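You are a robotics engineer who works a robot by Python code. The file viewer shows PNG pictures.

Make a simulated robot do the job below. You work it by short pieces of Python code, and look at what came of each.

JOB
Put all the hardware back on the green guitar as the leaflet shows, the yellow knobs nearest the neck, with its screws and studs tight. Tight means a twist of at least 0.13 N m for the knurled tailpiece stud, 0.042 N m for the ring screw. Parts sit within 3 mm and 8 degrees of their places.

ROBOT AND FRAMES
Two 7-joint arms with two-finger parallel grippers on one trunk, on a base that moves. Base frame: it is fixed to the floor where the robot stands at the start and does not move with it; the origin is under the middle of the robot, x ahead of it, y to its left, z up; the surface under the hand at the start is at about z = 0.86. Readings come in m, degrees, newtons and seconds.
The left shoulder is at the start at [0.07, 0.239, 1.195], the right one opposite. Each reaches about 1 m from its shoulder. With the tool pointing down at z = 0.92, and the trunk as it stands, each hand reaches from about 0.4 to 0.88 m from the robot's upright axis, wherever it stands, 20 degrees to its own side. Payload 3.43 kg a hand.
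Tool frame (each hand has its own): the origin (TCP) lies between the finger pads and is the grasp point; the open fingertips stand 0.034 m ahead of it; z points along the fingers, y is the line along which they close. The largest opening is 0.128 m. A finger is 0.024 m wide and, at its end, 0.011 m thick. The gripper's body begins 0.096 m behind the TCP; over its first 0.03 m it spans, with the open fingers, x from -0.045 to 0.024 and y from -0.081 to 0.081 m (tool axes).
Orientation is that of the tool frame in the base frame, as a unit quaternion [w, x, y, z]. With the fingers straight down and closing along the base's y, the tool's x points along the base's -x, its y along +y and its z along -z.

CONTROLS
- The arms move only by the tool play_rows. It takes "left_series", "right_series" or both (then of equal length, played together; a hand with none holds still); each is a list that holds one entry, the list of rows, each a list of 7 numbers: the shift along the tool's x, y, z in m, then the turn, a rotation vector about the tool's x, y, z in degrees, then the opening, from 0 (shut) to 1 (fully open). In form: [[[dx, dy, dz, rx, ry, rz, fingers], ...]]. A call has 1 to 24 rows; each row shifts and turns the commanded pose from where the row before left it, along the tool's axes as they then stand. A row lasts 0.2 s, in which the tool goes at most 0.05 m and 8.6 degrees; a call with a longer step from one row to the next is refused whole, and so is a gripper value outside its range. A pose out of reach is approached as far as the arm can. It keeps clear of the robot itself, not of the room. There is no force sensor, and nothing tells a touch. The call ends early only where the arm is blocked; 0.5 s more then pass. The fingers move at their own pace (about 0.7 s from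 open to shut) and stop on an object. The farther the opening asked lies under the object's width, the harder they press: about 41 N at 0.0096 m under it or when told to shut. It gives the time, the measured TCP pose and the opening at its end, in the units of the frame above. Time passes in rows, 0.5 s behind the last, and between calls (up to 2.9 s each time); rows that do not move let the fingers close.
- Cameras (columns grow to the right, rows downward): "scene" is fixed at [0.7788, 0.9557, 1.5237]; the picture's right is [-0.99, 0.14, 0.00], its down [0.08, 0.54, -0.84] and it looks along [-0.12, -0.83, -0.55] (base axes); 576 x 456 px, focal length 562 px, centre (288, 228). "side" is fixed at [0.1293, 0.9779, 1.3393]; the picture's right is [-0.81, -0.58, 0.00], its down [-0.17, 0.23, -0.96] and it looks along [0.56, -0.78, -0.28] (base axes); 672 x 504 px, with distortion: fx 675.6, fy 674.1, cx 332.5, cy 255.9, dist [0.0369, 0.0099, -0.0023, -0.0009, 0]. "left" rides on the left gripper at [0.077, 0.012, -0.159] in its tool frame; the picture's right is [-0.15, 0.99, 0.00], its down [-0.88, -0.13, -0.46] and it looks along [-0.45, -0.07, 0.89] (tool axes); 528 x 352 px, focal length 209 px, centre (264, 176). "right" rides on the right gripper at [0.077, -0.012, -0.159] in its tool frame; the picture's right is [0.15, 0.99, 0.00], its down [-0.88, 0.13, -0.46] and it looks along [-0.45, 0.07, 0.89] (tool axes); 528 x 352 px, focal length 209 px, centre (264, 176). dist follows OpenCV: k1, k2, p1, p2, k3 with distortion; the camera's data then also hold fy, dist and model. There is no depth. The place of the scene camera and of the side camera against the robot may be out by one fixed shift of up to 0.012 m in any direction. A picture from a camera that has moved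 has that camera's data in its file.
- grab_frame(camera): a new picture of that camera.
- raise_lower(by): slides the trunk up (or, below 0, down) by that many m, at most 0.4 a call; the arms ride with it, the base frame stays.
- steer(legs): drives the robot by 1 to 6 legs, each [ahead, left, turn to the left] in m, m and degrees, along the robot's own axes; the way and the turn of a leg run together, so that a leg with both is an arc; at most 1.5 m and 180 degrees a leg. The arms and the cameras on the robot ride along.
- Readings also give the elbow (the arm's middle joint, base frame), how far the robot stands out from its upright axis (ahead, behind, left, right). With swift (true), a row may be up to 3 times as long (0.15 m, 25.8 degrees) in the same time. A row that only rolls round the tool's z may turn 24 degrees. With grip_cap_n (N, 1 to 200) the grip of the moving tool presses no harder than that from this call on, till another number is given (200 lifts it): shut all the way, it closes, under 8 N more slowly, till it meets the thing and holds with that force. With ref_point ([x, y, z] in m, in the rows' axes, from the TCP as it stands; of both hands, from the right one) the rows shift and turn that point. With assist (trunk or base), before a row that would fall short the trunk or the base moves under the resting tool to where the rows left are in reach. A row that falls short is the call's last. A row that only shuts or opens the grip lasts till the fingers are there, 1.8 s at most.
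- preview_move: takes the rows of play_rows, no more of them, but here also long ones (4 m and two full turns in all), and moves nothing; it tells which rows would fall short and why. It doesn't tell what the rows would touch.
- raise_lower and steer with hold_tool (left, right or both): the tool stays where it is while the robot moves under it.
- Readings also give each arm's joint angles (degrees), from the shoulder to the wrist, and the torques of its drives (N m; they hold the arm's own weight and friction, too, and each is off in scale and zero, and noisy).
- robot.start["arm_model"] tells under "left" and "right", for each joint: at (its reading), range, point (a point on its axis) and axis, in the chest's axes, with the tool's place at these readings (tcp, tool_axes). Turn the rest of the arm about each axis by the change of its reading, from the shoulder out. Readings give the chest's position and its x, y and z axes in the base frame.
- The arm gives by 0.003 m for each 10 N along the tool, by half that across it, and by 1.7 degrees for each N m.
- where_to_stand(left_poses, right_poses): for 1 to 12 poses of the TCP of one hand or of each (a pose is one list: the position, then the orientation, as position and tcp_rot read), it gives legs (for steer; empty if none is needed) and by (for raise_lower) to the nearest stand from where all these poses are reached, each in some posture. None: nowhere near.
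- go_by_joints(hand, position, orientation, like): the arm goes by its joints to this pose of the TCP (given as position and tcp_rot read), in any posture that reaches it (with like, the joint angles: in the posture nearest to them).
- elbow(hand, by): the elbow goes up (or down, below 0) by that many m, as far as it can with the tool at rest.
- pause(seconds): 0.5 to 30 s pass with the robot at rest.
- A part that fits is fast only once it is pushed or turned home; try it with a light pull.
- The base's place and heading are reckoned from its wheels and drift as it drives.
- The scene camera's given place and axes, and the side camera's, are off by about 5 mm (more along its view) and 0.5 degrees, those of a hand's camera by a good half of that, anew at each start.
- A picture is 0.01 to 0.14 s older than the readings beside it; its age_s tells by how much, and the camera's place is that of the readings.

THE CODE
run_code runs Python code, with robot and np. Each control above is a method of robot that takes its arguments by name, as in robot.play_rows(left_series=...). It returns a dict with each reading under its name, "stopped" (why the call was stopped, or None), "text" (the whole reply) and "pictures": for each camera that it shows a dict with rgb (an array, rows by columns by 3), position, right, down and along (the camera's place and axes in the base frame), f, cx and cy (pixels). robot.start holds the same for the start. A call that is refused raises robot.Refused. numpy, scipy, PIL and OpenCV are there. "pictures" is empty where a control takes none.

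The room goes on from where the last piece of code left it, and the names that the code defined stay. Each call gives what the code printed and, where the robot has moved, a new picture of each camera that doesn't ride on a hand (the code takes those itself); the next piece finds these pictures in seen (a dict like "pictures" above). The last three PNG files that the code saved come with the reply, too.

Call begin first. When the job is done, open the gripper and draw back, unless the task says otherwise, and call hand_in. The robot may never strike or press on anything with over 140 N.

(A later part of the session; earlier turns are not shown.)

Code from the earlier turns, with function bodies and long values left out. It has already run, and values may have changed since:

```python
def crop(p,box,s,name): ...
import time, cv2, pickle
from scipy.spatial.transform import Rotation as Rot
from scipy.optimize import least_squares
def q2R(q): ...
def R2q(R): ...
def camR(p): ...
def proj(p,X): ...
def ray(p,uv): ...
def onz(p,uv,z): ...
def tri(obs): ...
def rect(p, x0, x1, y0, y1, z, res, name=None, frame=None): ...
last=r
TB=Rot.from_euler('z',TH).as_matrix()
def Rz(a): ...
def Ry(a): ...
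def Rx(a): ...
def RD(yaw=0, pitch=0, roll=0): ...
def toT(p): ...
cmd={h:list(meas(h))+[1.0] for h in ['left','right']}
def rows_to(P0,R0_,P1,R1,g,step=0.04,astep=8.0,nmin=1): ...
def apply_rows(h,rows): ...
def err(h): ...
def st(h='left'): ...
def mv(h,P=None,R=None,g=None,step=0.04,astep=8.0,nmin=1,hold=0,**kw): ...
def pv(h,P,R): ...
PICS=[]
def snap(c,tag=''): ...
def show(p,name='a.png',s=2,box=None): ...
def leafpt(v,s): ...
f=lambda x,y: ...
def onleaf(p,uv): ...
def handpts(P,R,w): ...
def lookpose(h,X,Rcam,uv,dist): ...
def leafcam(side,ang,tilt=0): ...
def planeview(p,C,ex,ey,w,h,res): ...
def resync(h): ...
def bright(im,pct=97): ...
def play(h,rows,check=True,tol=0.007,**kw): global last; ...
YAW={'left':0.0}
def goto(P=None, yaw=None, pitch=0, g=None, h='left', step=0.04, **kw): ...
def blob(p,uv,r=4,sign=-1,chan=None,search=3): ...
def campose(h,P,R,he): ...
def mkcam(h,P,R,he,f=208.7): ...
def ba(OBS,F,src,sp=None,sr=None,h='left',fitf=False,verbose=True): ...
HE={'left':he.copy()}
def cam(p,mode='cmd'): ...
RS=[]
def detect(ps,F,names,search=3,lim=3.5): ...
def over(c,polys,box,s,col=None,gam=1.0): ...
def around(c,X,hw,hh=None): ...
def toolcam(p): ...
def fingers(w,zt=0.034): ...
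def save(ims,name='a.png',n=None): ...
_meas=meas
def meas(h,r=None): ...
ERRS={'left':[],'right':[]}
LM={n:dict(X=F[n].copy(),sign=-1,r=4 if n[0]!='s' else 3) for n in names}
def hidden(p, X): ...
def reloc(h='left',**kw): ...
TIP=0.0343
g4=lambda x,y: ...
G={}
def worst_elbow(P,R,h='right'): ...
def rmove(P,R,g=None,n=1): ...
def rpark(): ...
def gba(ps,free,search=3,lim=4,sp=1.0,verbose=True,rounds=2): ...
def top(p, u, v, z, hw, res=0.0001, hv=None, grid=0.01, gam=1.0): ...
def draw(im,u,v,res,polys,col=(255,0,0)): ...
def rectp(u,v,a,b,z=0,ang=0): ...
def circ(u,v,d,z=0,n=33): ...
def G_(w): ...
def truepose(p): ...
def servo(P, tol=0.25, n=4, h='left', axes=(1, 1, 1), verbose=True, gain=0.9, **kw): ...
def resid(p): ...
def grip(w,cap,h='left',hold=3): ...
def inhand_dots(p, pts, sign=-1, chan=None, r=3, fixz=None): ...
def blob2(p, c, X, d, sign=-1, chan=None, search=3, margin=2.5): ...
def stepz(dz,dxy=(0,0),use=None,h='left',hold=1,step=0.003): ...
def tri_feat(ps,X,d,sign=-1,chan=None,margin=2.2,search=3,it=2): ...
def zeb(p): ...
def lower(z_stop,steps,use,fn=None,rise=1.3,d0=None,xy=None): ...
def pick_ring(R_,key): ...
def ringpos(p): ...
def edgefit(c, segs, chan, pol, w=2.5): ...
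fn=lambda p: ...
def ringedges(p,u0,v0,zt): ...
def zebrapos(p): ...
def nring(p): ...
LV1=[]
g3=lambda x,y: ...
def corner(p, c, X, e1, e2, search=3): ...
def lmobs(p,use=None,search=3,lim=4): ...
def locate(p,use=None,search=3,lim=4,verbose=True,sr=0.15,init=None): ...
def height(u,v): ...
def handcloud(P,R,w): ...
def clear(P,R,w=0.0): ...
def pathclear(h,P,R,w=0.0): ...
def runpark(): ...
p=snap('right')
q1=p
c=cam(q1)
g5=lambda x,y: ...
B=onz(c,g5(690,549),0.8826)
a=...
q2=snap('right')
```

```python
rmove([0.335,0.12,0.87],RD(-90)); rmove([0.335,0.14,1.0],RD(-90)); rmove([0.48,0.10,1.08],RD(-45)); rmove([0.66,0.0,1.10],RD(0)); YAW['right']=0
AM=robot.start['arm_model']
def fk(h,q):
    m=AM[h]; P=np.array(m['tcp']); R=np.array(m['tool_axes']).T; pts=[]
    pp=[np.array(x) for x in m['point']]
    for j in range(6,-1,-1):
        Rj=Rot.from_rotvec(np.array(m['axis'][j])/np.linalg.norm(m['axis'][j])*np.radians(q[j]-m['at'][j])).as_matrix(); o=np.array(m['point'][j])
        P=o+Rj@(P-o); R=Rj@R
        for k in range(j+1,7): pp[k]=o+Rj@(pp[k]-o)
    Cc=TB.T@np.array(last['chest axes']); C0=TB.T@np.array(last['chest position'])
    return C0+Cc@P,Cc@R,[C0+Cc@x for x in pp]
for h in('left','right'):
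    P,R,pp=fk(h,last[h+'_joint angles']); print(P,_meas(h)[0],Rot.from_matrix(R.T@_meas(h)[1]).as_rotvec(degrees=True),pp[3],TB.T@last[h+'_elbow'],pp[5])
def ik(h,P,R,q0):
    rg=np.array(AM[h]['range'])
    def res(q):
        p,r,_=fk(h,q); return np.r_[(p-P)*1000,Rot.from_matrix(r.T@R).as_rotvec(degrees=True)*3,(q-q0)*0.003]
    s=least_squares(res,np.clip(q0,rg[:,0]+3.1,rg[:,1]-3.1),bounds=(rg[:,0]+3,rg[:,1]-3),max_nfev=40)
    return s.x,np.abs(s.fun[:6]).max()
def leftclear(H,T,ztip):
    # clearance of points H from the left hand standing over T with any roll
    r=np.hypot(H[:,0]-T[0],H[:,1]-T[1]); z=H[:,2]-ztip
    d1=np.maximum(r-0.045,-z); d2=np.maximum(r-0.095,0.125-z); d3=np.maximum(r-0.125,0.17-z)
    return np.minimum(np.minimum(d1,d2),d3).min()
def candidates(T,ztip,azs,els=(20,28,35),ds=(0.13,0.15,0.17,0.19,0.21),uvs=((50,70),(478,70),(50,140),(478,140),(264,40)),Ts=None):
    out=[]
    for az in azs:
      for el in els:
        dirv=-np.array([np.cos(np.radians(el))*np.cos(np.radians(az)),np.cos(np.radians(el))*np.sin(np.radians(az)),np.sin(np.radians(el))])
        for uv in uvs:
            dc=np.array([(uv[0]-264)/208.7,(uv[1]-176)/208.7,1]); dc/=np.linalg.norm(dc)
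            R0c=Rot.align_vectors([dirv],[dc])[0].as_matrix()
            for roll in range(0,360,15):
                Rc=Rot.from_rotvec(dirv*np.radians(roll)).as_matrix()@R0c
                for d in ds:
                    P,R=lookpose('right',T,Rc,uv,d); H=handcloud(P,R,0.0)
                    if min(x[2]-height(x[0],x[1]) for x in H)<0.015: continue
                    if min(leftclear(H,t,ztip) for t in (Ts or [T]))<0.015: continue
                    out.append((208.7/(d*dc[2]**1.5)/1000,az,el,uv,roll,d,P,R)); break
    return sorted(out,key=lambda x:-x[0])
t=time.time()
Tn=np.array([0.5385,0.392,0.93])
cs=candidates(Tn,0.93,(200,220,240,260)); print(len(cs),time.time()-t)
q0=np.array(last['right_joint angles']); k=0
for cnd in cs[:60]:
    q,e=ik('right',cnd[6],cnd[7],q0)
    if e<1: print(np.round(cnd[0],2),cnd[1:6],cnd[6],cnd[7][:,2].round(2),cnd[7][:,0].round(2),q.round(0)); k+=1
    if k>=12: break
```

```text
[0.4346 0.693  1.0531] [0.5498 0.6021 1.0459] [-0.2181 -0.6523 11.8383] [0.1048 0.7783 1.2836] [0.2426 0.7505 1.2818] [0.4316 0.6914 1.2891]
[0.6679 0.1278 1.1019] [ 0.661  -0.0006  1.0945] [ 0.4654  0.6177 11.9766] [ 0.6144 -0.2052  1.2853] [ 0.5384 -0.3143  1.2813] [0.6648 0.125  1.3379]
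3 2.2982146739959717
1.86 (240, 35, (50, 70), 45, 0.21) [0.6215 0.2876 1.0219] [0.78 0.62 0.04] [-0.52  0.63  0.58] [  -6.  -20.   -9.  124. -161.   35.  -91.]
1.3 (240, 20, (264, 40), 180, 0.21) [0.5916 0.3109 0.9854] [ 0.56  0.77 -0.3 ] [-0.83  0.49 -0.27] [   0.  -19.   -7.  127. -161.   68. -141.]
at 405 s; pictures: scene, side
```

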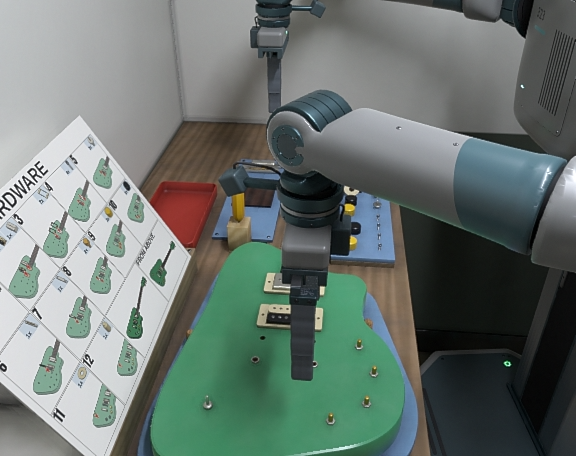

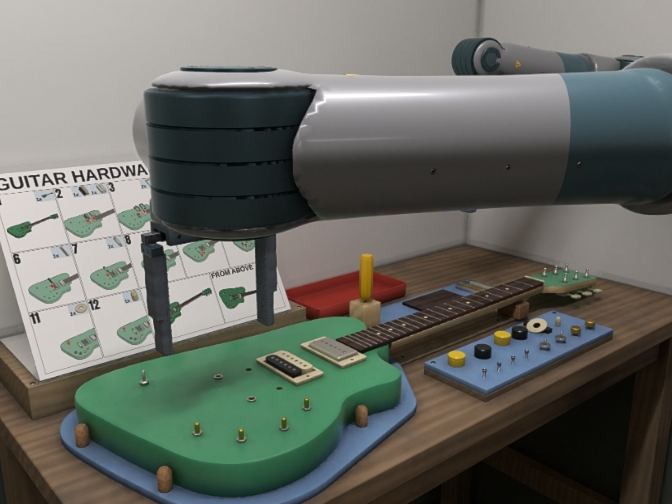

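```python
def fk(h,q):
    m=AM[h]; P=np.array(m['tcp']); R=np.array(m['tool_axes']).T
    pp=[np.array(x) for x in m['point']]
    for j in range(6,-1,-1):
        Rj=Rot.from_rotvec(np.array(m['axis'][j])/np.linalg.norm(m['axis'][j])*np.radians(q[j]-m['at'][j])).as_matrix(); o=np.array(m['point'][j])
        P=o+Rj@(P-o); R=Rj@R
        for k in range(j+1,7): pp[k]=o+Rj@(pp[k]-o)
    Cc=TB.T@np.array(last['chest axes']).T; C0=TB.T@np.array(last['chest position'])
    return C0+Cc@P,Cc@R,[C0+Cc@x for x in pp]
for h in('left','right'):
    P,R,pp=fk(h,last[h+'_joint angles']); print(P,_meas(h)[0],Rot.from_matrix(R.T@_meas(h)[1]).as_rotvec(degrees=True),pp[3],TB.T@last[h+'_elbow'],pp[1])
def boxdist(H,P,R,lo,hi):
    L=(H-P)@R; return np.linalg.norm(np.maximum(np.maximum(np.array(lo)-L,L-np.array(hi)),0),axis=1).min()
def handdist(H,P,R,w=0.02):
    return min(boxdist(H,P,R,[-.012,-w/2-.022,-.1],[.012,w/2+.022,.034]),boxdist(H,P,R,[-.045,-.081,-.17],[.024,.081,-.096]),boxdist(H,P,R,[0,-.035,-.21],[.105,.045,-.15]),boxdist(H,P,R,[-.06,-.06,-.32],[.06,.06,-.15]))
def candidates(T,lposes,azs,els=(18,25,32),ds=np.arange(0.13,0.29,0.015),uvs=((55,70),(473,70),(55,140),(473,140),(110,50),(418,50)),mc=0.018):
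    out=[]
    for az in azs:
      for el in els:
        dirv=-np.array([np.cos(np.radians(el))*np.cos(np.radians(az)),np.cos(np.radians(el))*np.sin(np.radians(az)),np.sin(np.radians(el))])
        for uv in uvs:
            dc=np.array([(uv[0]-264)/208.7,(uv[1]-176)/208.7,1]); dc/=np.linalg.norm(dc)
            R0c=Rot.align_vectors([dirv],[dc])[0].as_matrix()
            for roll in range(0,360,15):
                Rc=Rot.from_rotvec(dirv*np.radians(roll)).as_matrix()@R0c
                for d in ds:
                    P,R=lookpose('right',T,Rc,uv,d)
                    if R[2,2]>-0.2: break
                    H=handcloud(P,R,0.0)
                    if min(x[2]-height(x[0],x[1]) for x in H)<0.015: continue
                    if min(handdist(H,*lp) for lp in lposes)<mc: continue
                    out.append((208.7/(d*dc[2]**1.5)/1000,az,el,uv,roll,round(d,3),P,R)); break
    return sorted(out,key=lambda x:-x[0])
def listc(cs,n=10,m=80):
    q0=np.array([70,0,-80,100,-100,80,0.]); k=0; good=[]
    for cnd in cs[:m]:
        q,e=ik('right',cnd[6],cnd[7],q0)
        if e<1:
            el=fk('right',q)[2][3]
            print(len(good),np.round(cnd[0],2),cnd[1:6],cnd[6].round(3),'z',cnd[7][:,2].round(2),'x',cnd[7][:,0].round(2),q.round(0),el.round(2)); good.append(cnd+(q,))
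        if len(good)>=n: break
    return good
Tn=np.array([0.5385,0.392,0.93])
cs=candidates(Tn,[(Tn+[0,0,0.035],RD(180))],(200,225,250,270,290)); print(len(cs)); good=listc(cs)
Tn=np.array([0.6233,0.392,0.93])
cs=candidates(Tn,[(Tn+[0,0,0.035],RD(0))],(200,225,250,270)); print(len(cs)); good2=listc(cs)
```

```text
[0.5457 0.6014 1.048 ] [0.5498 0.6021 1.0459] [ 0.0125 -0.2344 -0.1007] [0.2425 0.7536 1.2805] [0.2426 0.7505 1.2818] [0.085  0.3538 1.2762]
[0.6574 0.0002 1.0973] [ 0.661  -0.0006  1.0945] [0.2142 0.2257 0.0372] [ 0.5377 -0.3141  1.2825] [ 0.5384 -0.3143  1.2813] [ 0.1544 -0.12    1.2766]
390
0 1.75 (200, 25, (55, 70), 60, np.float64(0.22)) [0.414 0.486 0.987] z [ 0.31  0.73 -0.61] x [-0.32 -0.53 -0.79] [  90.  -14. -114.  111. -157.   60.  -79.] [0.54 0.07 1.26]
1 1.75 (225, 18, (55, 70), 150, np.float64(0.22)) [0.374 0.411 0.941] z [ 0.07  0.73 -0.68] x [ 0.21 -0.68 -0.7 ] [  20.   -7.  -59.  120. -157.   88.  161.] [ 0.3  -0.02  0.89]
2 1.75 (225, 18, (55, 70), 165, np.float64(0.22)) [0.381 0.419 0.974] z [ 0.02  0.83 -0.55] x [ 0.02 -0.55 -0.83] [  75.    3. -107.  121. -161.   46. -118.] [ 0.56 -0.05  1.16]
3 1.75 (225, 25, (55, 70), 150, np.float64(0.22)) [0.373 0.393 0.92 ] z [ 0.09  0.52 -0.85] x [ 0.36 -0.81 -0.46] [  29.   -8.  -65.  116. -156.  101.  161.] [0.35 0.   0.92]
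4 1.75 (225, 32, (55, 70), 180, np.float64(0.22)) [0.372 0.396 0.938] z [-0.    0.46 -0.89] x [ 0.29 -0.85 -0.44] [  30.  -13.  -60.  114. -150.  108.  162.] [0.35 0.03 0.93]
5 1.64 (200, 18, (473, 70), 105, np.float64(0.235)) [0.477 0.23  0.956] z [ 0.71 -0.28 -0.64] x [-0.36  0.64 -0.68] [  90.  -17. -119.  115. -115.  112.   13.] [0.53 0.09 1.26]
6 1.64 (200, 25, (473, 70), 105, np.float64(0.235)) [0.477 0.232 0.964] z [ 0.62 -0.29 -0.73] x [-0.43  0.65 -0.62] [  88.  -13. -112.  114. -114.  112.    6.] [0.54 0.06 1.25]
7 1.64 (200, 32, (55, 70), 0, np.float64(0.235)) [0.373 0.451 0.933] z [ 0.2   0.34 -0.92] x [-0.01 -0.94 -0.35] [  83.  -19. -105.  102. -123.   73. -130.] [0.52 0.1  1.22]
8 1.64 (200, 32, (55, 70), 345, np.float64(0.235)) [0.367 0.425 0.91 ] z [ 0.24  0.17 -0.96] x [ 0.14 -0.98 -0.14] [  73.  -20. -101.  100. -123.   89. -147.] [0.5  0.11 1.16]
9 1.64 (225, 18, (55, 70), 135, np.float64(0.235)) [0.363 0.387 0.915] z [ 0.14  0.61 -0.78] x [ 0.38 -0.76 -0.53] [  27.   -4.  -69.  121. -161.   93.  162.] [ 0.35 -0.03  0.9 ]
154
0 1.88 (225, 18, (55, 70), 180, np.float64(0.205)) [0.488 0.431 1.001] z [ 0.01  0.92 -0.4 ] x [-0.17 -0.39 -0.9 ] [  76.   10. -103.  109. -161.   24. -112.] [ 0.57 -0.11  1.16]
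1 1.78 (225, 18, (110, 50), 135, np.float64(0.19)) [0.515 0.44  0.996] z [ 0.17  0.9  -0.4 ] x [-0.06 -0.39 -0.92] [  65.   10.  -93.  108. -161.   36. -130.] [ 0.54 -0.1   1.1 ]
2 1.73 (200, 18, (55, 140), 150, np.float64(0.205)) [0.525 0.481 0.999] z [ 0.31  0.87 -0.39] x [-0.57 -0.15 -0.81] [  30.   -8.  -54.  104. -161.   58. -146.] [ 0.36 -0.    0.92]
3 1.73 (200, 18, (55, 140), 165, np.float64(0.205)) [0.538 0.469 1.027] z [ 0.36  0.91 -0.2 ] x [-0.64  0.08 -0.76] [  23.   -9.  -48.  106. -161.   49. -145.] [ 0.33 -0.    0.9 ]
4 1.64 (200, 18, (473, 70), 90, np.float64(0.235)) [0.571 0.236 0.989] z [ 0.79 -0.35 -0.51] x [-0.34  0.44 -0.83] [  94.  -15. -121.  105. -120.  112.  -10.] [0.54 0.08 1.29]
5 1.64 (225, 18, (55, 70), 195, np.float64(0.235)) [0.486 0.406 1.039] z [ 0.03  0.97 -0.24] x [-0.36 -0.21 -0.91] [  64.   17.  -90.  114. -161.   24. -113.] [ 0.54 -0.16  1.09]
6 1.64 (225, 25, (55, 70), 180, np.float64(0.235)) [0.458 0.413 0.987] z [-0.03  0.77 -0.64] x [-0.02 -0.64 -0.77] [  97.    1. -121.  112. -156.   23. -100.] [ 0.57 -0.03  1.32]
7 1.64 (250, 18, (55, 70), 225, np.float64(0.235)) [0.47  0.341 1.   ] z [-0.37  0.81 -0.45] x [ 0.1  -0.45 -0.89] [ 57.  20. -75. 107. -86.  46. 149.] [ 0.52 -0.18  1.06]
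8 1.61 (225, 18, (55, 140), 225, np.float64(0.22)) [0.5   0.417 1.027] z [-0.07  0.97 -0.24] x [-0.59 -0.23 -0.77] [  71.   15.  -98.  107. -161.   11.  -92.] [ 0.56 -0.14  1.13]
9 1.61 (225, 18, (473, 140), 75, np.float64(0.22)) [0.65  0.264 1.018] z [ 0.95 -0.08 -0.29] x [-0.3  -0.27 -0.91] [  96.  -12. -127.  105. -145.  107.  -56.] [0.55 0.05 1.3 ]
at 405 s; pictures: none, as the robot has not moved
```

```python
SCR={i:np.array([0.4332,0.1194+0.035*(i-1),0.8955]) for i in (1,2,3,4)}
T1L=['c1','c2','c3','c4','plate']+[f'd{i}' for i in range(7)]
def pick_screw(i):
    S_=SCR[i]; tgt=np.array([S_[0]-0.007,S_[1],S_[2]-0.0045+TIP])
    c=cmd['left'][0]; goto([c[0],c[1],max(c[2],1.0)]); goto([tgt[0],tgt[1],1.0],180,g=G_(0.016))
    goto(tgt+[0,0,0.02],step=0.02); p=reloc(use=T1L)
    goto(tgt+[0,0,0.007],step=0.005); p=servo(tgt+[0,0,0.007],n=2,tol=0.5,use=T1L,gain=0.7)
    mv('left',cmd['left'][0]+[0,0,tgt[2]-truepose(p)[0][2]],step=0.003,hold=1)
    p0=servo(tgt,n=4,tol=0.45,use=T1L,gain=0.6); Pg=truepose(p0)[0]; print('grasp at',Pg)
    return p0,Pg
p0,Pg=pick_screw(4)
S_=SCR[4]
save([over(cam(p0),[circ(S_[0],S_[1],0.006,S_[2]),circ(S_[0],S_[1],0.0035,0.8826)],around(cam(p0),S_,30,25),14)])
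```

```text
dev [-0.87  0.79  0.84  0.01  0.01  0.19] n 2 res 0.02 []
servo e [-0.66  0.41  1.32] rot [0.04 0.   0.24]
servo e [ 0.74  0.83 -2.37] rot [-0.04 -0.    0.26]
locate: too few ['c3']
grasp at [0.4258 0.2257 0.9217]
at 415 s; pictures: scene, side, a.png
```

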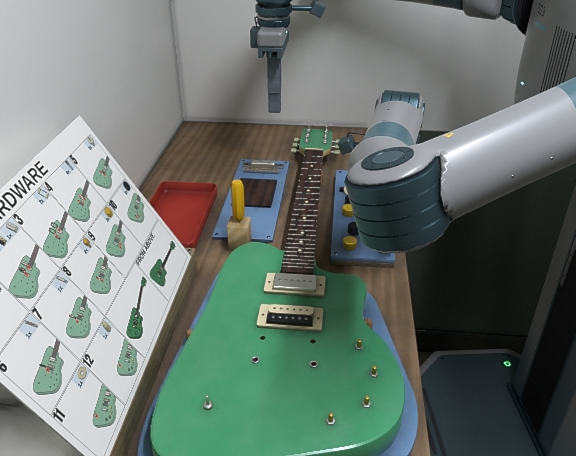

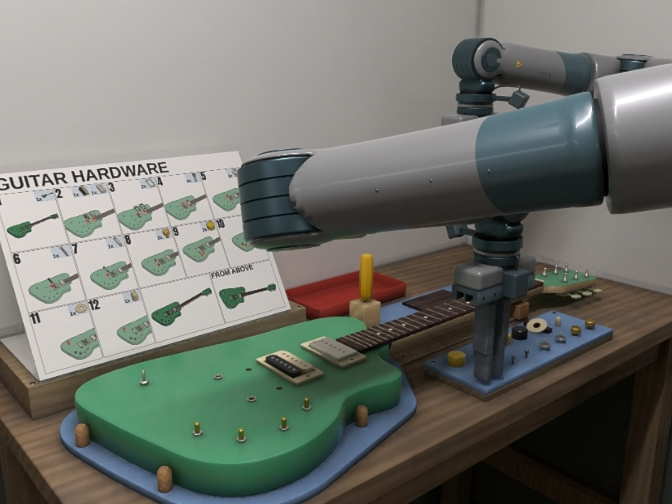

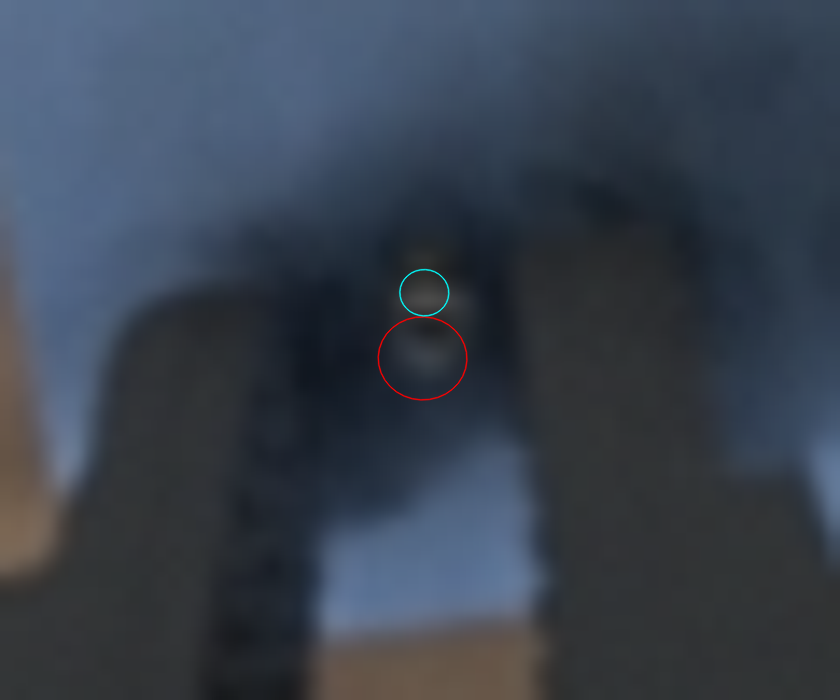

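```python
st(); print(cmd['left'][0]); print(np.array(ERRS['left'])[:,:3].round(1))
c=cam(p0)
save([over(c,[[l['X']] for n,l in LM.items() if (l['X']-c['position'])@c['along']>0.05],(0,0,528,250),3,gam=0.7)])
```

```text
left P [0.4258 0.2257 0.9217] err mm [ 0.1  1.1 -2.1] deg [0.23 0.03 0.05] w 0.0163 J [77.6, 25.3, -100.2, 131.8, -108.8, 86.4, 99.9] T [21.55, 1.08, 8.7, 2.04, -0.28, 0.14, -0.04]
[0.4257 0.2247 0.9239]
[[ 0.1 -1.3 -0.9]
 [ 1.5 -2.  -2. ]
 [ 0.1  1.1 -2.1]]
at 415 s; pictures: a.png
```

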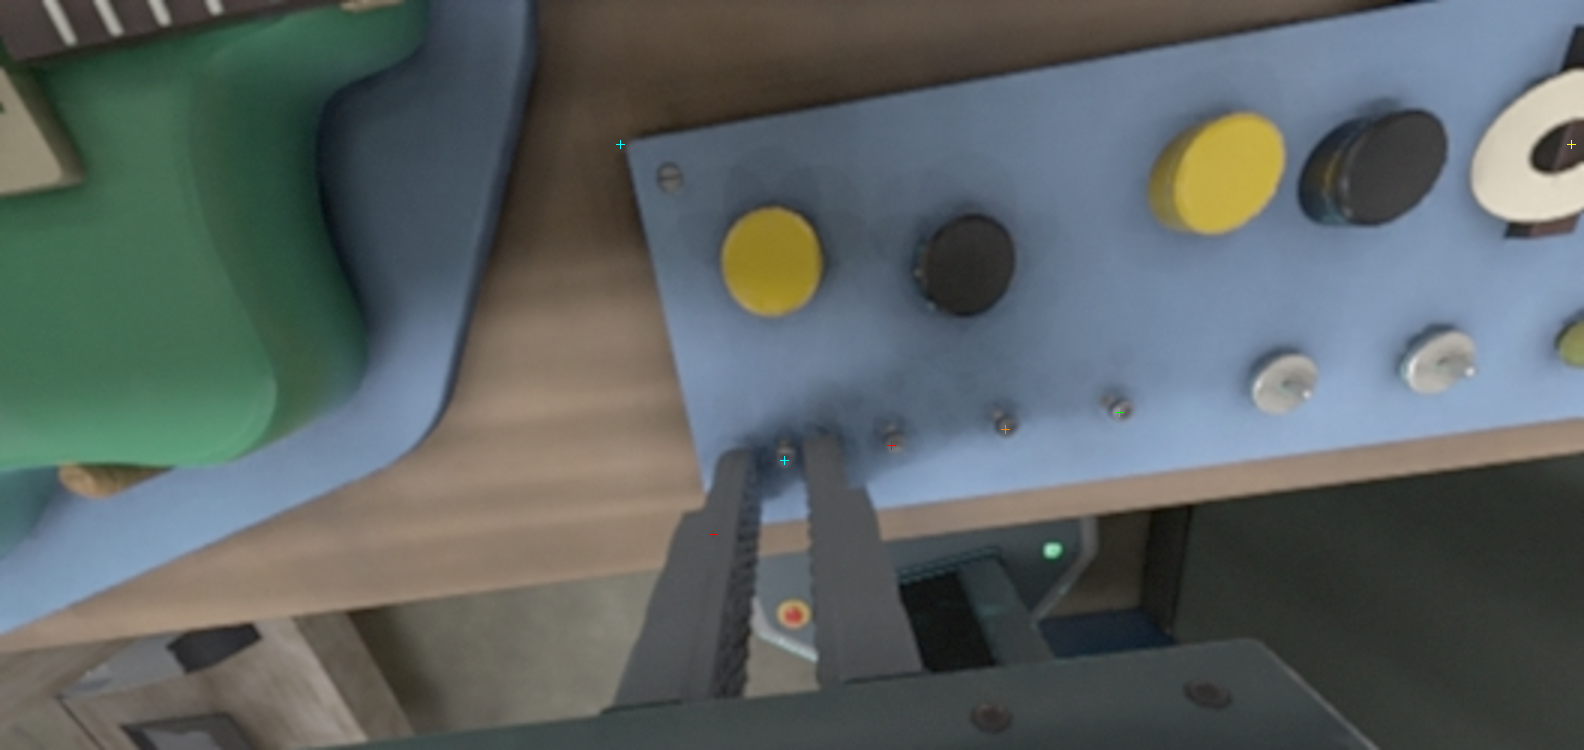

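```python
EDG=[]
def add_edges(A,B,inw,step=0.012,tag='t1',chan=(-1,0,1),mc=30):
    A,B=np.array(A,float),np.array(B,float); L=np.linalg.norm(B-A); t=(B-A)/L
    for s in np.arange(0.006,L-0.005,step): EDG.append((A+t*s,t,np.array(inw,float),tag,chan,mc))
z1=0.8826
add_edges([0.4051,-0.0973,z1],[0.4051,0.2544,z1],[1,0,0]); add_edges([0.5260,-0.0973,z1],[0.5260,0.2544,z1],[-1,0,0])
add_edges([0.4051,0.2544,z1],[0.526,0.2544,z1],[0,-1,0],0.008); add_edges([0.4051,-0.0973,z1],[0.526,-0.0973,z1],[0,1,0],0.008)
def edgeobs(p,tags,search=4):
    c=cam(p); im=p['rgb'].astype(np.float32); O=[]; gs={}
    for X,t,inw,tag,chan,mc in EDG:
        if tag not in tags or (X-c['position'])@c['along']<0.05: continue
        if (c['position']-X)@inw<-0.02: continue   # the side face would show
        a=proj(c,X)[0]
        if not(8<a[0]<520 and 8<a[1]<260) or hidden(p,X): continue
        if chan not in gs: gs[chan]=im@np.array(chan,np.float32)
        tt=proj(c,X+t*0.001)[0]-a; tt/=np.linalg.norm(tt); n=np.array([-tt[1],tt[0]])
        if n@(proj(c,X+inw*0.002)[0]-a)<0: n=-n
        k=np.arange(-search-2,search+2.01,0.25); pr=0
        for o in(-2,-1,0,1,2):
            uv=(a+o*tt+k[:,None]*n-0.5).astype(np.float32); pr=pr+cv2.remap(gs[chan],uv[None,:,0],uv[None,:,1],cv2.INTER_CUBIC)[0]/5
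        d=np.gradient(pr); j=np.argmax(d)
        if j<6 or j>len(k)-7 or pr[min(j+8,len(k)-1)]-pr[max(j-8,0)]<mc: continue
        m=np.clip(d-0.4*d[j],0,None)*(abs(k-k[j])<1.6); O.append((X,n,n@a+(m*k).sum()/m.sum()))
    return O
def locate(p,use=None,search=3,lim=4,verbose=True,sr=0.15,init=None):
    P,R=p['cmd'][:2]; dm=(p['tcp'][0]-P)*1000
    p['dev']=np.r_[dm*0.5,0,0,0] if init is None else np.array(init,float)
    tags=[t for t in('t1','t2') if use and t in use]
    for it in range(2):
        O=lmobs(p,use,search if it==0 else 2,lim if it==0 else 1.5); E=edgeobs(p,tags,4 if it==0 else 2) if tags else []
        if len(O)<2 and len(E)<10:
            print('locate: too few',[o[0] for o in O]); p['ok']=False; return None
        X=np.array([LM[n]['X'] for n,_ in O]).reshape(-1,3); U=np.array([u for _,u in O]).reshape(-1,2)
        EX=np.array([e[0] for e in E]).reshape(-1,3); EN=np.array([e[1] for e in E]).reshape(-1,2); ED=np.array([e[2] for e in E])
        def res(d):
            c=mkcam(p['cam'],P+d[:3]*1e-3,Rot.from_rotvec(d[3:],degrees=True).as_matrix()@R,HE[p['cam']])
            return np.r_[(proj(c,X)-U).ravel()/0.1,((proj(c,EX)*EN).sum(1)-ED)/0.25,(d[:3]-dm*0.5)/1.5,(d[3:]-[0,0,0.15 if p['cam']=='left' else -0.2])/sr]
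        s=least_squares(res,p['dev'],loss='soft_l1' if it==0 else 'cauchy',f_scale=2); p['dev']=s.x
    e=np.linalg.norm(s.fun[:2*len(O)].reshape(-1,2),axis=1)*0.1; p['ok']=True; ee=np.abs(s.fun[2*len(O):-6])*0.25
    if verbose: print('dev',s.x.round(2),'n',len(O),len(E),'res',np.median(e).round(2) if len(O) else '',np.median(ee).round(2) if len(E) else '',[O[i][0] for i in np.where(e>0.4)[0]])
    return s.x
T1L=['t1','plate']+[f'd{i}' for i in range(7)]
for q in LV1: d=q['dev'].copy(); print(d.round(2),end=' '); locate(q,use=T1L); q['dev']=d
for q in PICS[-4:]: locate(q,use=T1L); print(truepose(q)[0],q['cmd'][0],q['tcp'][0])
```

```text
[-1.83  0.71 -0.64 -0.2   0.08 -0.08] dev [-2.12  0.45 -0.59 -0.1  -0.08 -0.09] n 4 77 res 0.2 0.11 ['d6']
[-2.28  2.28 -0.24 -0.4   0.03  0.18] dev [-2.41  2.14 -0.15 -0.23 -0.05  0.2 ] n 3 41 res 0.16 0.09 []
[-2.34  1.3  -0.6   0.08  0.04  0.3 ] dev [-1.82  0.8  -0.72  0.23  0.37  0.37] n 1 72 res 0.17 0.06 []
[-2.08  0.08  0.54  0.14  0.28  0.35] dev [-2.03 -0.35  0.12  0.36  0.25  0.39] n 1 73 res 0.06 0.06 []
[-2.66  0.69 -0.68 -0.12 -0.04  0.15] dev [-2.78  0.49 -0.64 -0.04 -0.01  0.22] n 3 38 res 0.15 0.12 []
[-2.3  -0.08 -0.91 -0.05 -0.12  0.02] dev [-2.58 -0.39 -1.41  0.13 -0.28  0.08] n 1 75 res 0.12 0.1 []
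dev [-0.88  0.71  1.14  0.01  0.03  0.32] n 1 54 res 2.35 0.07 ['plate']
[0.4253 0.2251 0.9464] [0.4262 0.2244 0.9453] [0.4265 0.2253 0.9443]
dev [ 1.35 -0.24 -0.07  0.13  0.65  0.2 ] n 1 45 res 0.11 0.11 []
[0.4276 0.2242 0.9322] [0.4262 0.2244 0.9323] [0.4263 0.2231 0.9314]
dev [-1.38 -0.94  0.29 -0.07 -1.15  0.33] n 1 43 res 0.09 0.12 []
[0.4244 0.2238 0.9335] [0.4257 0.2247 0.9332] [0.4272 0.2227 0.9312]
dev [-0.43  1.26 -0.24  0.07  0.05  0.3 ] n 0 42 res  0.08 []
[0.4253 0.2259 0.9236] [0.4257 0.2247 0.9239] [0.4258 0.2257 0.9217]
at 415 s; pictures: none, as the robot has not moved
```

```python
def rob(r,s=2.0): return np.sign(r)*s*np.sqrt(np.log1p((r/s)**2))
def locate(p,use=None,search=3,lim=4,verbose=True,sr=0.12,init=None):
    P,R=p['cmd'][:2]; dm=(p['tcp'][0]-P)*1000; rm=Rot.from_matrix(p['tcp'][1]@R.T).as_rotvec(degrees=True)*0.6+[0,0,0.15 if p['cam']=='left' else -0.2]
    p['dev']=np.r_[dm*0.5,rm] if init is None else np.array(init,float)
    tags=[t for t in('t1','t2') if use and t in use]
    for it in range(2):
        O=lmobs(p,use,search if it==0 else 2,lim if it==0 else 1.5); E=edgeobs(p,tags,4 if it==0 else 2) if tags else []
        if len(O)<2 and len(E)<10:
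            print('locate: too few',[o[0] for o in O]); p['ok']=False; return None
        X=np.array([LM[n]['X'] for n,_ in O]).reshape(-1,3); U=np.array([u for _,u in O]).reshape(-1,2)
        EX=np.array([e[0] for e in E]).reshape(-1,3); EN=np.array([e[1] for e in E]).reshape(-1,2); ED=np.array([e[2] for e in E])
        def res(d,s=2.0):
            c=mkcam(p['cam'],P+d[:3]*1e-3,Rot.from_rotvec(d[3:],degrees=True).as_matrix()@R,HE[p['cam']])
            return np.r_[rob((proj(c,X)-U).ravel()/0.12,s),rob(((proj(c,EX)*EN).sum(1)-ED)/0.4,s),(d[:3]-dm*0.5)/2.0,(d[3:]-rm)/sr]
        x=least_squares(res,p['dev'],args=(10.,)).x; s=least_squares(res,x); p['dev']=s.x
    rr=res(s.x,1e4); e=np.linalg.norm(rr[:2*len(O)].reshape(-1,2),axis=1)*0.12; p['ok']=True; ee=np.abs(rr[2*len(O):-6])*0.4
    if verbose: print('dev',s.x.round(2),'n',len(O),len(E),'res',np.median(e).round(2) if len(O) else '',np.median(ee).round(2) if len(E) else '',[O[i][0] for i in np.where(e>0.4)[0]])
    return s.x
T1L=['t1']+[f'd{i}' for i in range(7)]
for q in PICS[-4:]: locate(q,use=T1L); print(truepose(q)[0],q['cmd'][0])
tgt=np.array([S_[0]-0.007,S_[1],S_[2]-0.0045+TIP])
p0=servo(tgt,n=5,tol=0.45,use=T1L,gain=0.6); Pg=truepose(p0)[0]; print(Pg)
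save([over(cam(p0),[circ(S_[0],S_[1],0.006,S_[2]),circ(S_[0],S_[1],0.0035,0.8826)],around(cam(p0),S_,30,25),14,gam=0.6)])
```

```text
dev [-0.84  0.68  1.14  0.09  0.02  0.28] n 0 53 res  0.07 []
[0.4254 0.2251 0.9464] [0.4262 0.2244 0.9453]
dev [ 0.63 -0.44  0.04  0.01  0.    0.28] n 0 45 res  0.05 []
[0.4268 0.224  0.9323] [0.4262 0.2244 0.9323]
dev [-0.09 -0.7   0.23  0.09 -0.05  0.22] n 0 43 res  0.07 []
[0.4256 0.224  0.9334] [0.4257 0.2247 0.9332]
dev [-0.4   1.18 -0.13  0.14  0.03  0.27] n 0 41 res  0.09 []
[0.4253 0.2259 0.9237] [0.4257 0.2247 0.9239]
servo e [ 0.83 -1.45  1.57] rot [0.15 0.03 0.25]
servo e [ 0.08 -0.5   0.49] rot [0.15 0.03 0.26]
servo e [-0.19 -0.35  0.37] rot [0.14 0.03 0.24]
[0.4264 0.2247 0.9249]
at 416 s; pictures: scene, side, a.png
```

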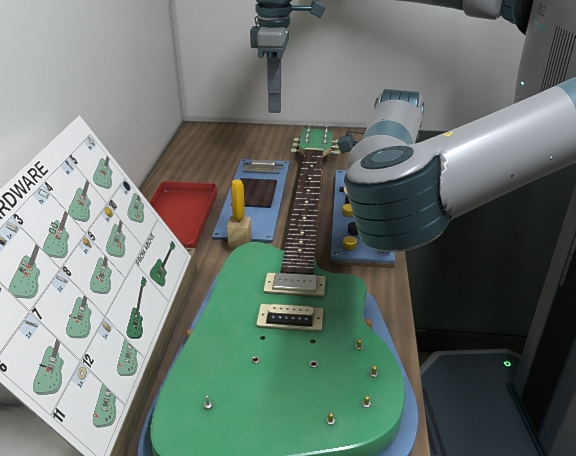

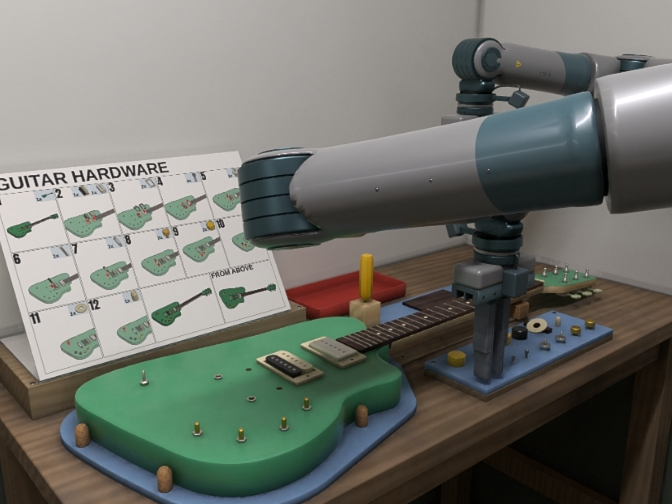

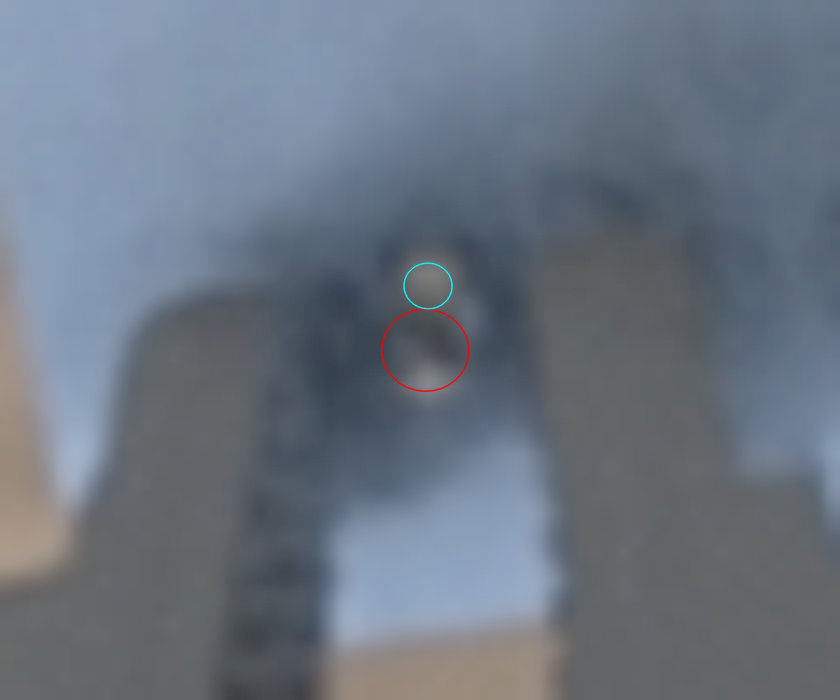

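```python
grip(0,30); pg=snap('left'); locate(pg,use=T1L); Pg=truepose(pg)[0]; print(Pg)
mv('left',cmd['left'][0]+[0,0,0.015],step=0.003); mv('left',cmd['left'][0]+[0,0,0.06],step=0.02); p1=snap('left'); print(p1['w'])
goto([0.50,0.34,1.0]); goto([0.5385-0.007,0.392,0.985]); p2=snap('left')
sx=S_[0]-Pg[0]; zh=Pg[2]-S_[2]; print(sx,zh)
def screwpolys(sx,sy,zh,L=0.018): return [circ(sx,sy,0.006,zh),circ(sx,sy,0.0035,zh+L)]
save([over(toolcam(q),screwpolys(sx,-0.0003,zh),(240,125,290,175),12,gam=0.7) for q in(pg,p1,p2)])
```

```text
width 0.0054
dev [-0.25  0.83  0.1   0.29  0.05  0.26] n 0 46 res  0.06 []
[0.426  0.2243 0.9252]
0.0054
0.007163449738712135 0.029691019151777964
at 423 s; pictures: scene, side, a.png
```

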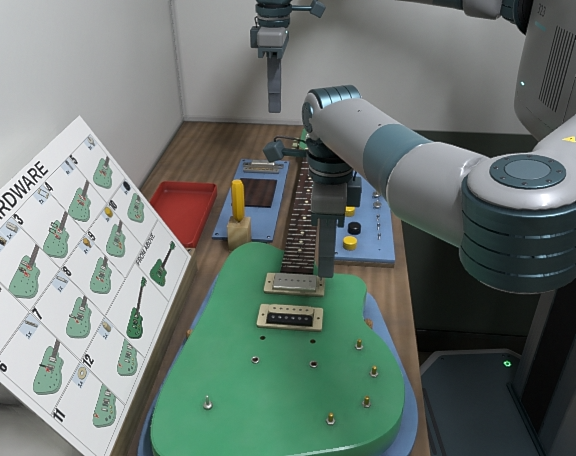

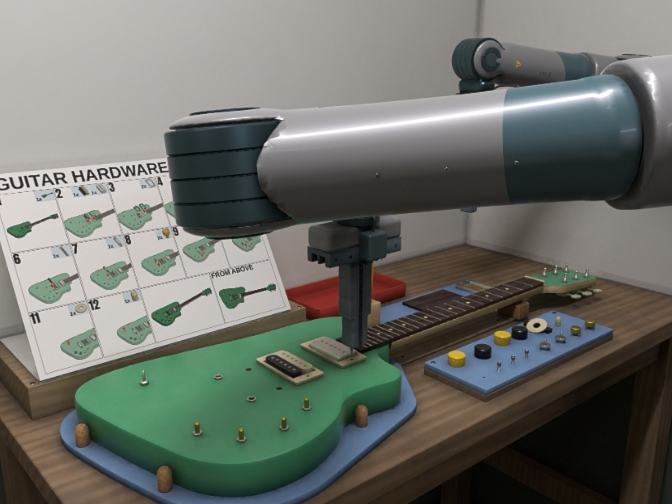

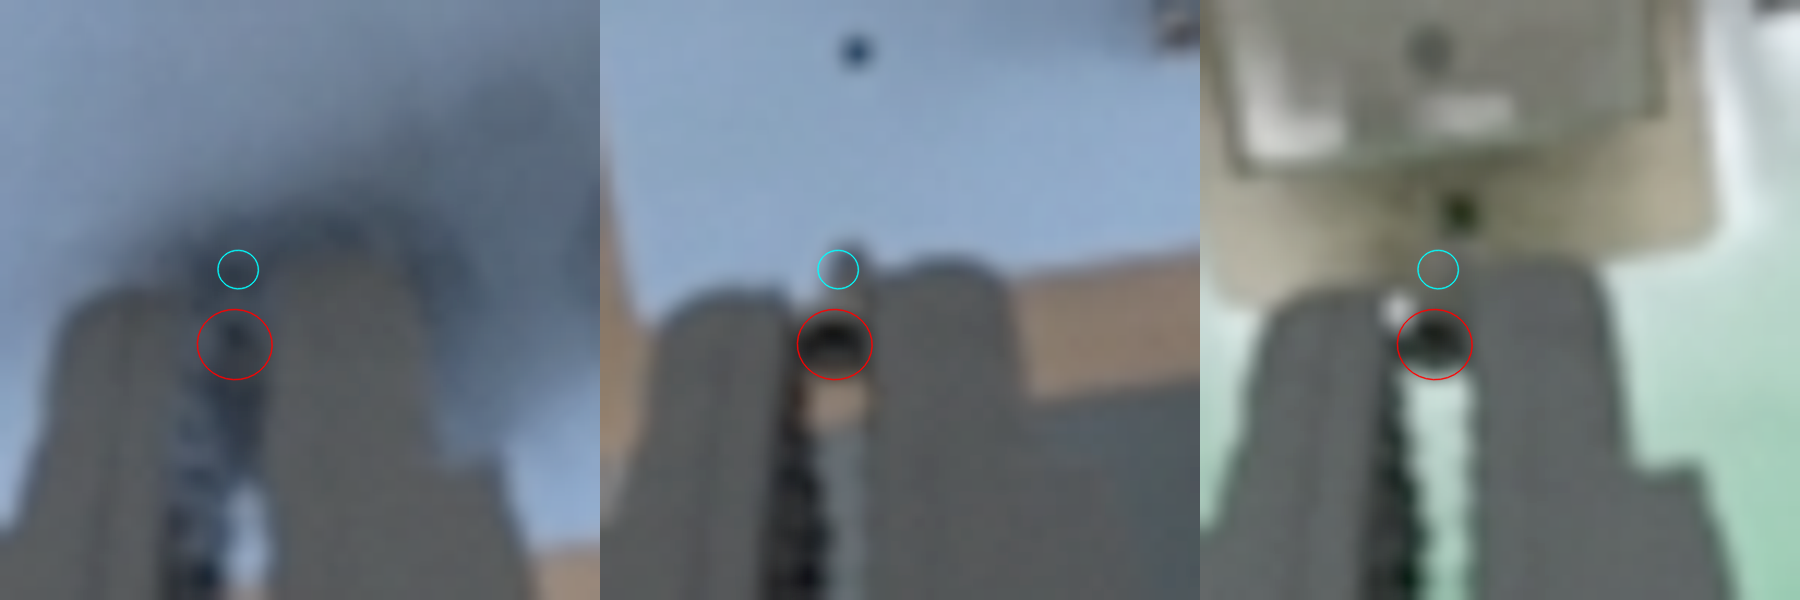

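```python
Tn=np.array([0.5385,0.392,0.928])
cs=candidates(Tn,[(Tn+[-0.007,0,0.035],RD(180))],(245,260,275,290),els=(15,20,26),mc=0.02); print(len(cs)); good=listc(cs,14,150)
```

```text
202
0 1.64 (245, 15, (55, 70), 195, np.float64(0.235)) [0.371 0.345 0.954] z [-0.21  0.78 -0.59] x [ 0.34 -0.51 -0.79] [  42.   14.  -72.  123. -126.   61.  163.] [ 0.45 -0.15  0.97]
1 1.64 (245, 15, (473, 70), 105, np.float64(0.235)) [0.61  0.244 0.989] z [ 0.84  0.33 -0.44] x [-0.49  0.08 -0.87] [ 104.   -8. -141.  123. -161.   87.  -18.] [0.55 0.02 1.36]
2 1.64 (245, 20, (55, 70), 195, np.float64(0.235)) [0.371 0.339 0.943] z [-0.18  0.67 -0.72] x [ 0.45 -0.59 -0.67] [  43.   11.  -72.  122. -127.   73.  161.] [ 0.46 -0.13  0.98]
3 1.64 (245, 26, (55, 70), 210, np.float64(0.235)) [0.372 0.342 0.958] z [-0.22  0.61 -0.76] x [ 0.4  -0.65 -0.64] [  46.    8.  -71.  121. -122.   78.  166.] [ 0.47 -0.1   0.99]
4 1.64 (275, 20, (473, 70), 120, np.float64(0.235)) [0.675 0.304 0.993] z [ 0.55  0.66 -0.51] x [-0.49 -0.25 -0.84] [  62.   21.  -82.  109. -161.   55. -112.] [ 0.53 -0.19  1.09]
5 1.64 (290, 15, (55, 70), 270, np.float64(0.235)) [0.466 0.265 1.025] z [-0.87  0.44 -0.24] x [ 0.09 -0.34 -0.93] [ 70.  16. -90.  83. -31.  76. 100.] [ 0.56 -0.15  1.14]
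6 1.54 (290, 15, (110, 50), 255, np.float64(0.22)) [0.466 0.29  1.013] z [-0.77  0.57 -0.29] x [ 0.2  -0.22 -0.95] [ 66.  18. -84.  88. -40.  66.  98.] [ 0.55 -0.16  1.11]
7 1.54 (245, 15, (55, 70), 180, np.float64(0.25)) [0.366 0.321 0.925] z [-0.12  0.7  -0.71] x [ 0.54 -0.55 -0.63] [  41.   14.  -75.  126. -135.   70.  158.] [ 0.45 -0.15  0.97]
8 1.54 (245, 15, (55, 70), 225, np.float64(0.25)) [0.386 0.34  1.022] z [-0.3   0.91 -0.28] x [-0.12 -0.33 -0.94] [  75.   21. -108.  122. -161.    7. -119.] [ 0.56 -0.19  1.17]
9 1.54 (245, 20, (55, 70), 180, np.float64(0.25)) [0.371 0.312 0.918] z [-0.07  0.58 -0.81] x [ 0.63 -0.61 -0.48] [  49.   12.  -81.  126. -134.   77.  161.] [ 0.48 -0.13  1.01]
10 1.54 (245, 20, (55, 70), 210, np.float64(0.25)) [0.368 0.338 0.981] z [-0.26  0.76 -0.59] x [ 0.23 -0.55 -0.8 ] [  39.   12.  -64.  124. -120.   70.  166.] [ 0.44 -0.14  0.96]
11 1.54 (245, 20, (473, 70), 105, np.float64(0.25)) [0.607 0.233 0.993] z [ 0.79  0.29 -0.54] x [-0.58  0.05 -0.82] [  98.    3. -128.  124. -158.   87.  -35.] [ 0.58 -0.06  1.32]
12 1.54 (245, 26, (55, 70), 195, np.float64(0.25)) [0.37  0.313 0.935] z [-0.11  0.51 -0.85] x [ 0.6  -0.65 -0.47] [  49.    9.  -77.  124. -128.   84.  162.] [ 0.49 -0.11  1.01]
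13 1.54 (245, 26, (473, 70), 105, np.float64(0.25)) [0.609 0.233 0.992] z [ 0.72  0.23 -0.66] x [-0.68  0.04 -0.73] [  95.    7. -120.  122. -148.   84.  -45.] [ 0.58 -0.08  1.31]
at 423 s; pictures: none, as the robot has not moved
```

```python
locate(p1,use=T1L); c=cam(p1); b=blob2(p1,c,np.array([S_[0],S_[1],0.8826]),0.004,chan=[0,0.5,0.5]); Hh=onz(c,b[0],0.8826); print(Hh,b[1:])
Rg=truepose(pg)[1]; tipT=Rg.T@(np.array([Hh[0],Hh[1],0.879])-Pg); print('tip in tool',tipT*1000)
BL=['pN','pF','sN','sF','RbN','RbF','RnF','RnN','d6','d5','d4']+[f'zk{i}' for i in range(6)]
p=reloc(use=BL); resid(p)
c=cam(p)
save([over(c,[[l['X']] for n,l in LM.items() if (l['X']-c['position'])@c['along']>0.05],(0,0,528,250),3,gam=0.9)])
```

```text
dev [-0.89  0.96 -0.26  0.12 -0.05  0.26] n 0 66 res  0.06 []
[0.4334 0.2239 0.8826] (np.float64(-97.07746514976088), np.float64(1.5163251793778534), np.float64(149.0567821825584), np.float64(0.002993602490822696))
tip in tool [ 7.4065  0.7318 46.182 ]
dev [ 0.03  1.64  0.44  0.14 -0.27  0.21] n 16 0 res 0.06  []
{'pN': [-0.1, 0.02], 'pF': [-0.03, 0.04], 'sN': [-0.13, 0.04], 'sF': [0.12, 0.18], 'd4': [0.01, 0.06], 'd5': [-0.01, -0.05], 'd6': [0.04, 0.05], 'RnF': [-0.07, -0.07], 'RbN': [-0.03, -0.07], 'RbF': [0.03, -0.03], 'zk0': [0.01, -0.01], 'ck0': [0.04, 0.38], 'zk1': [-0.02, -0.01], 'ck1': [-0.0, 0.08], 'zk2': [-0.0, 0.01], 'ck2': [-0.1, 0.18], 'zk3': [0.03, -0.06], 'ck3': [-0.01, 0.14], 'zk4': [0.05, 0.0], 'ck4': [0.21, 0.06], 'zk5': [0.05, -0.05], 'ck5': [0.1, 0.11], 'c3': [-2.08, -0.45], 'sc3': [-0.14, -0.28]}
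at 423 s; pictures: a.png
```

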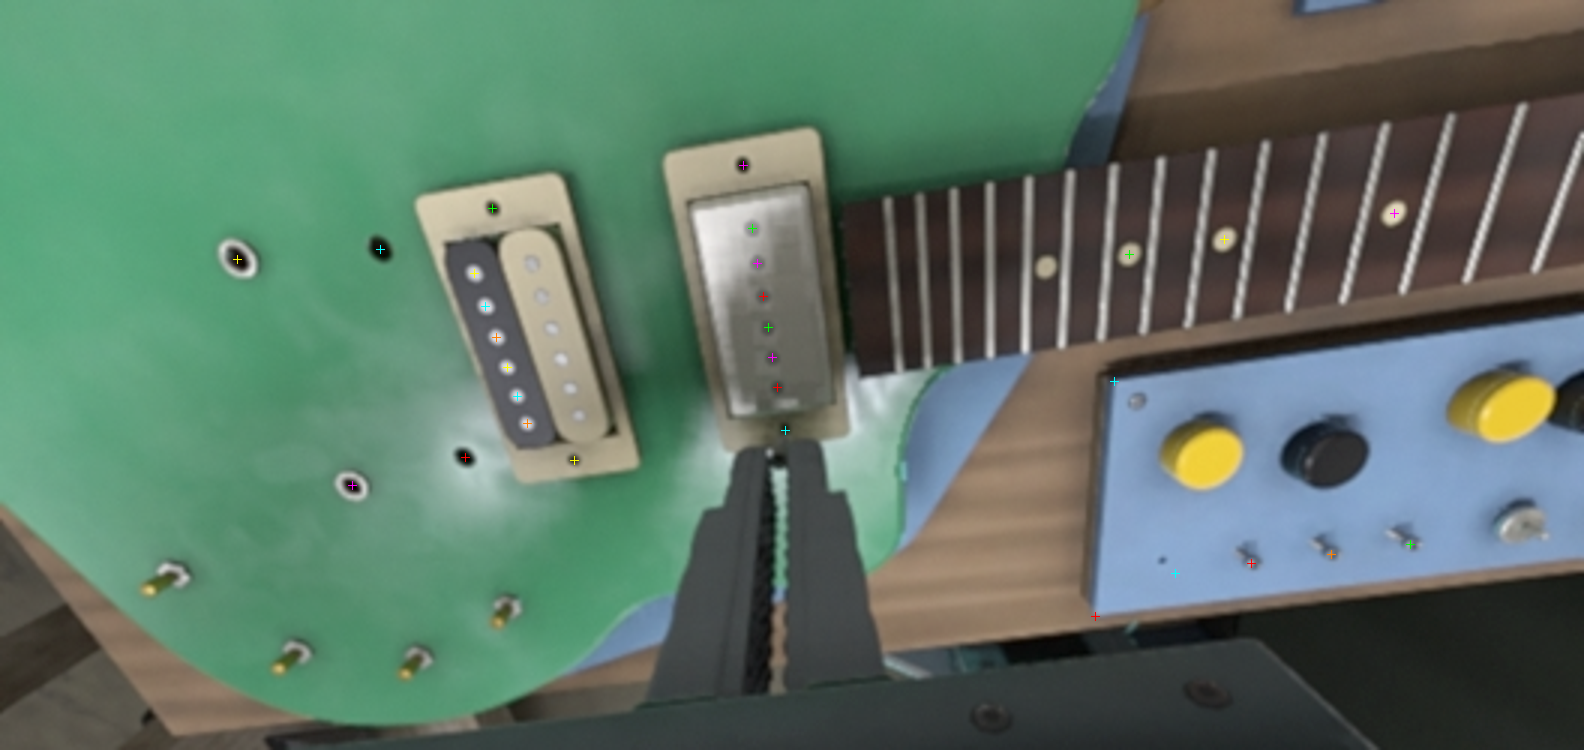

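```python
OB1=(good[13][6].copy(),good[13][7].copy()); print(OB1)
def pathleft(P,R):
    P0,R0_,_=cmd['right']; rv=Rot.from_matrix(R0_.T@R).as_rotvec()
    return min(handdist(handcloud(P0+(np.array(P)-P0)*t,R0_@Rot.from_rotvec(rv*t).as_matrix(),0),cmd['left'][0],cmd['left'][1]) for t in np.linspace(0,1,12))
def rsafe(P,R,mc=0.012):
    a,b=pathclear('right',P,R),pathleft(P,R)
    if a<mc or b<mc: raise RuntimeError(f'clearance {a} {b}')
    rmove(P,R)
def to_ob1():
    rsafe(OB1[0]+[0.0,-0.10,0.07],OB1[1]); rsafe(OB1[0],OB1[1])
to_ob1(); st('right')
goto([0.5385-0.0074,0.392+0.0007,0.978],step=0.004); pl=snap('left'); locate(pl,use=BL)
q=snap('right'); locate(q,use=BL); resid(q)
show(q,'a.png',3,(0,0,528,250))
```

```text
(array([0.6087, 0.233 , 0.992 ]), array([[-0.6792, -0.1399,  0.7205],
       [ 0.0398,  0.9732,  0.2264],
       [-0.7329,  0.1825, -0.6555]]))
right P [0.6086 0.2325 0.9902] err mm [-0.1 -0.5 -1.8] deg [ 0.06 -0.19 -0.02] w 0.0001 J [77.3, 13.3, -100.0, 122.7, -155.8, 96.5, -65.1] T [21.78, -0.87, 9.3, 2.05, -1.39, -0.1, -0.09]
dev [ 0.12 -1.46 -0.43  0.09 -0.27  0.19] n 16 0 res 0.05  []
dev [ 0.48  0.61 -4.15  0.26  0.09 -0.22] n 5 0 res 0.13  ['RnF']
{'d2': [2.0, -0.55], 'd3': [1.05, -0.27], 'd4': [-0.01, 0.07], 'd5': [-0.02, -0.1], 'd6': [0.08, 0.1], 'RnN': [-0.01, -0.36], 'RnF': [-1.06, 0.08], 'RbF': [0.01, -3.32], 'ck0': [-0.18, -1.08], 'ck1': [0.06, -1.15], 'ck2': [0.02, -1.19], 'ck3': [-0.42, -0.99], 'ck4': [-0.37, -0.93], 'ck5': [-0.28, -0.97]}
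at 428 s; pictures: scene, side, a.png
```

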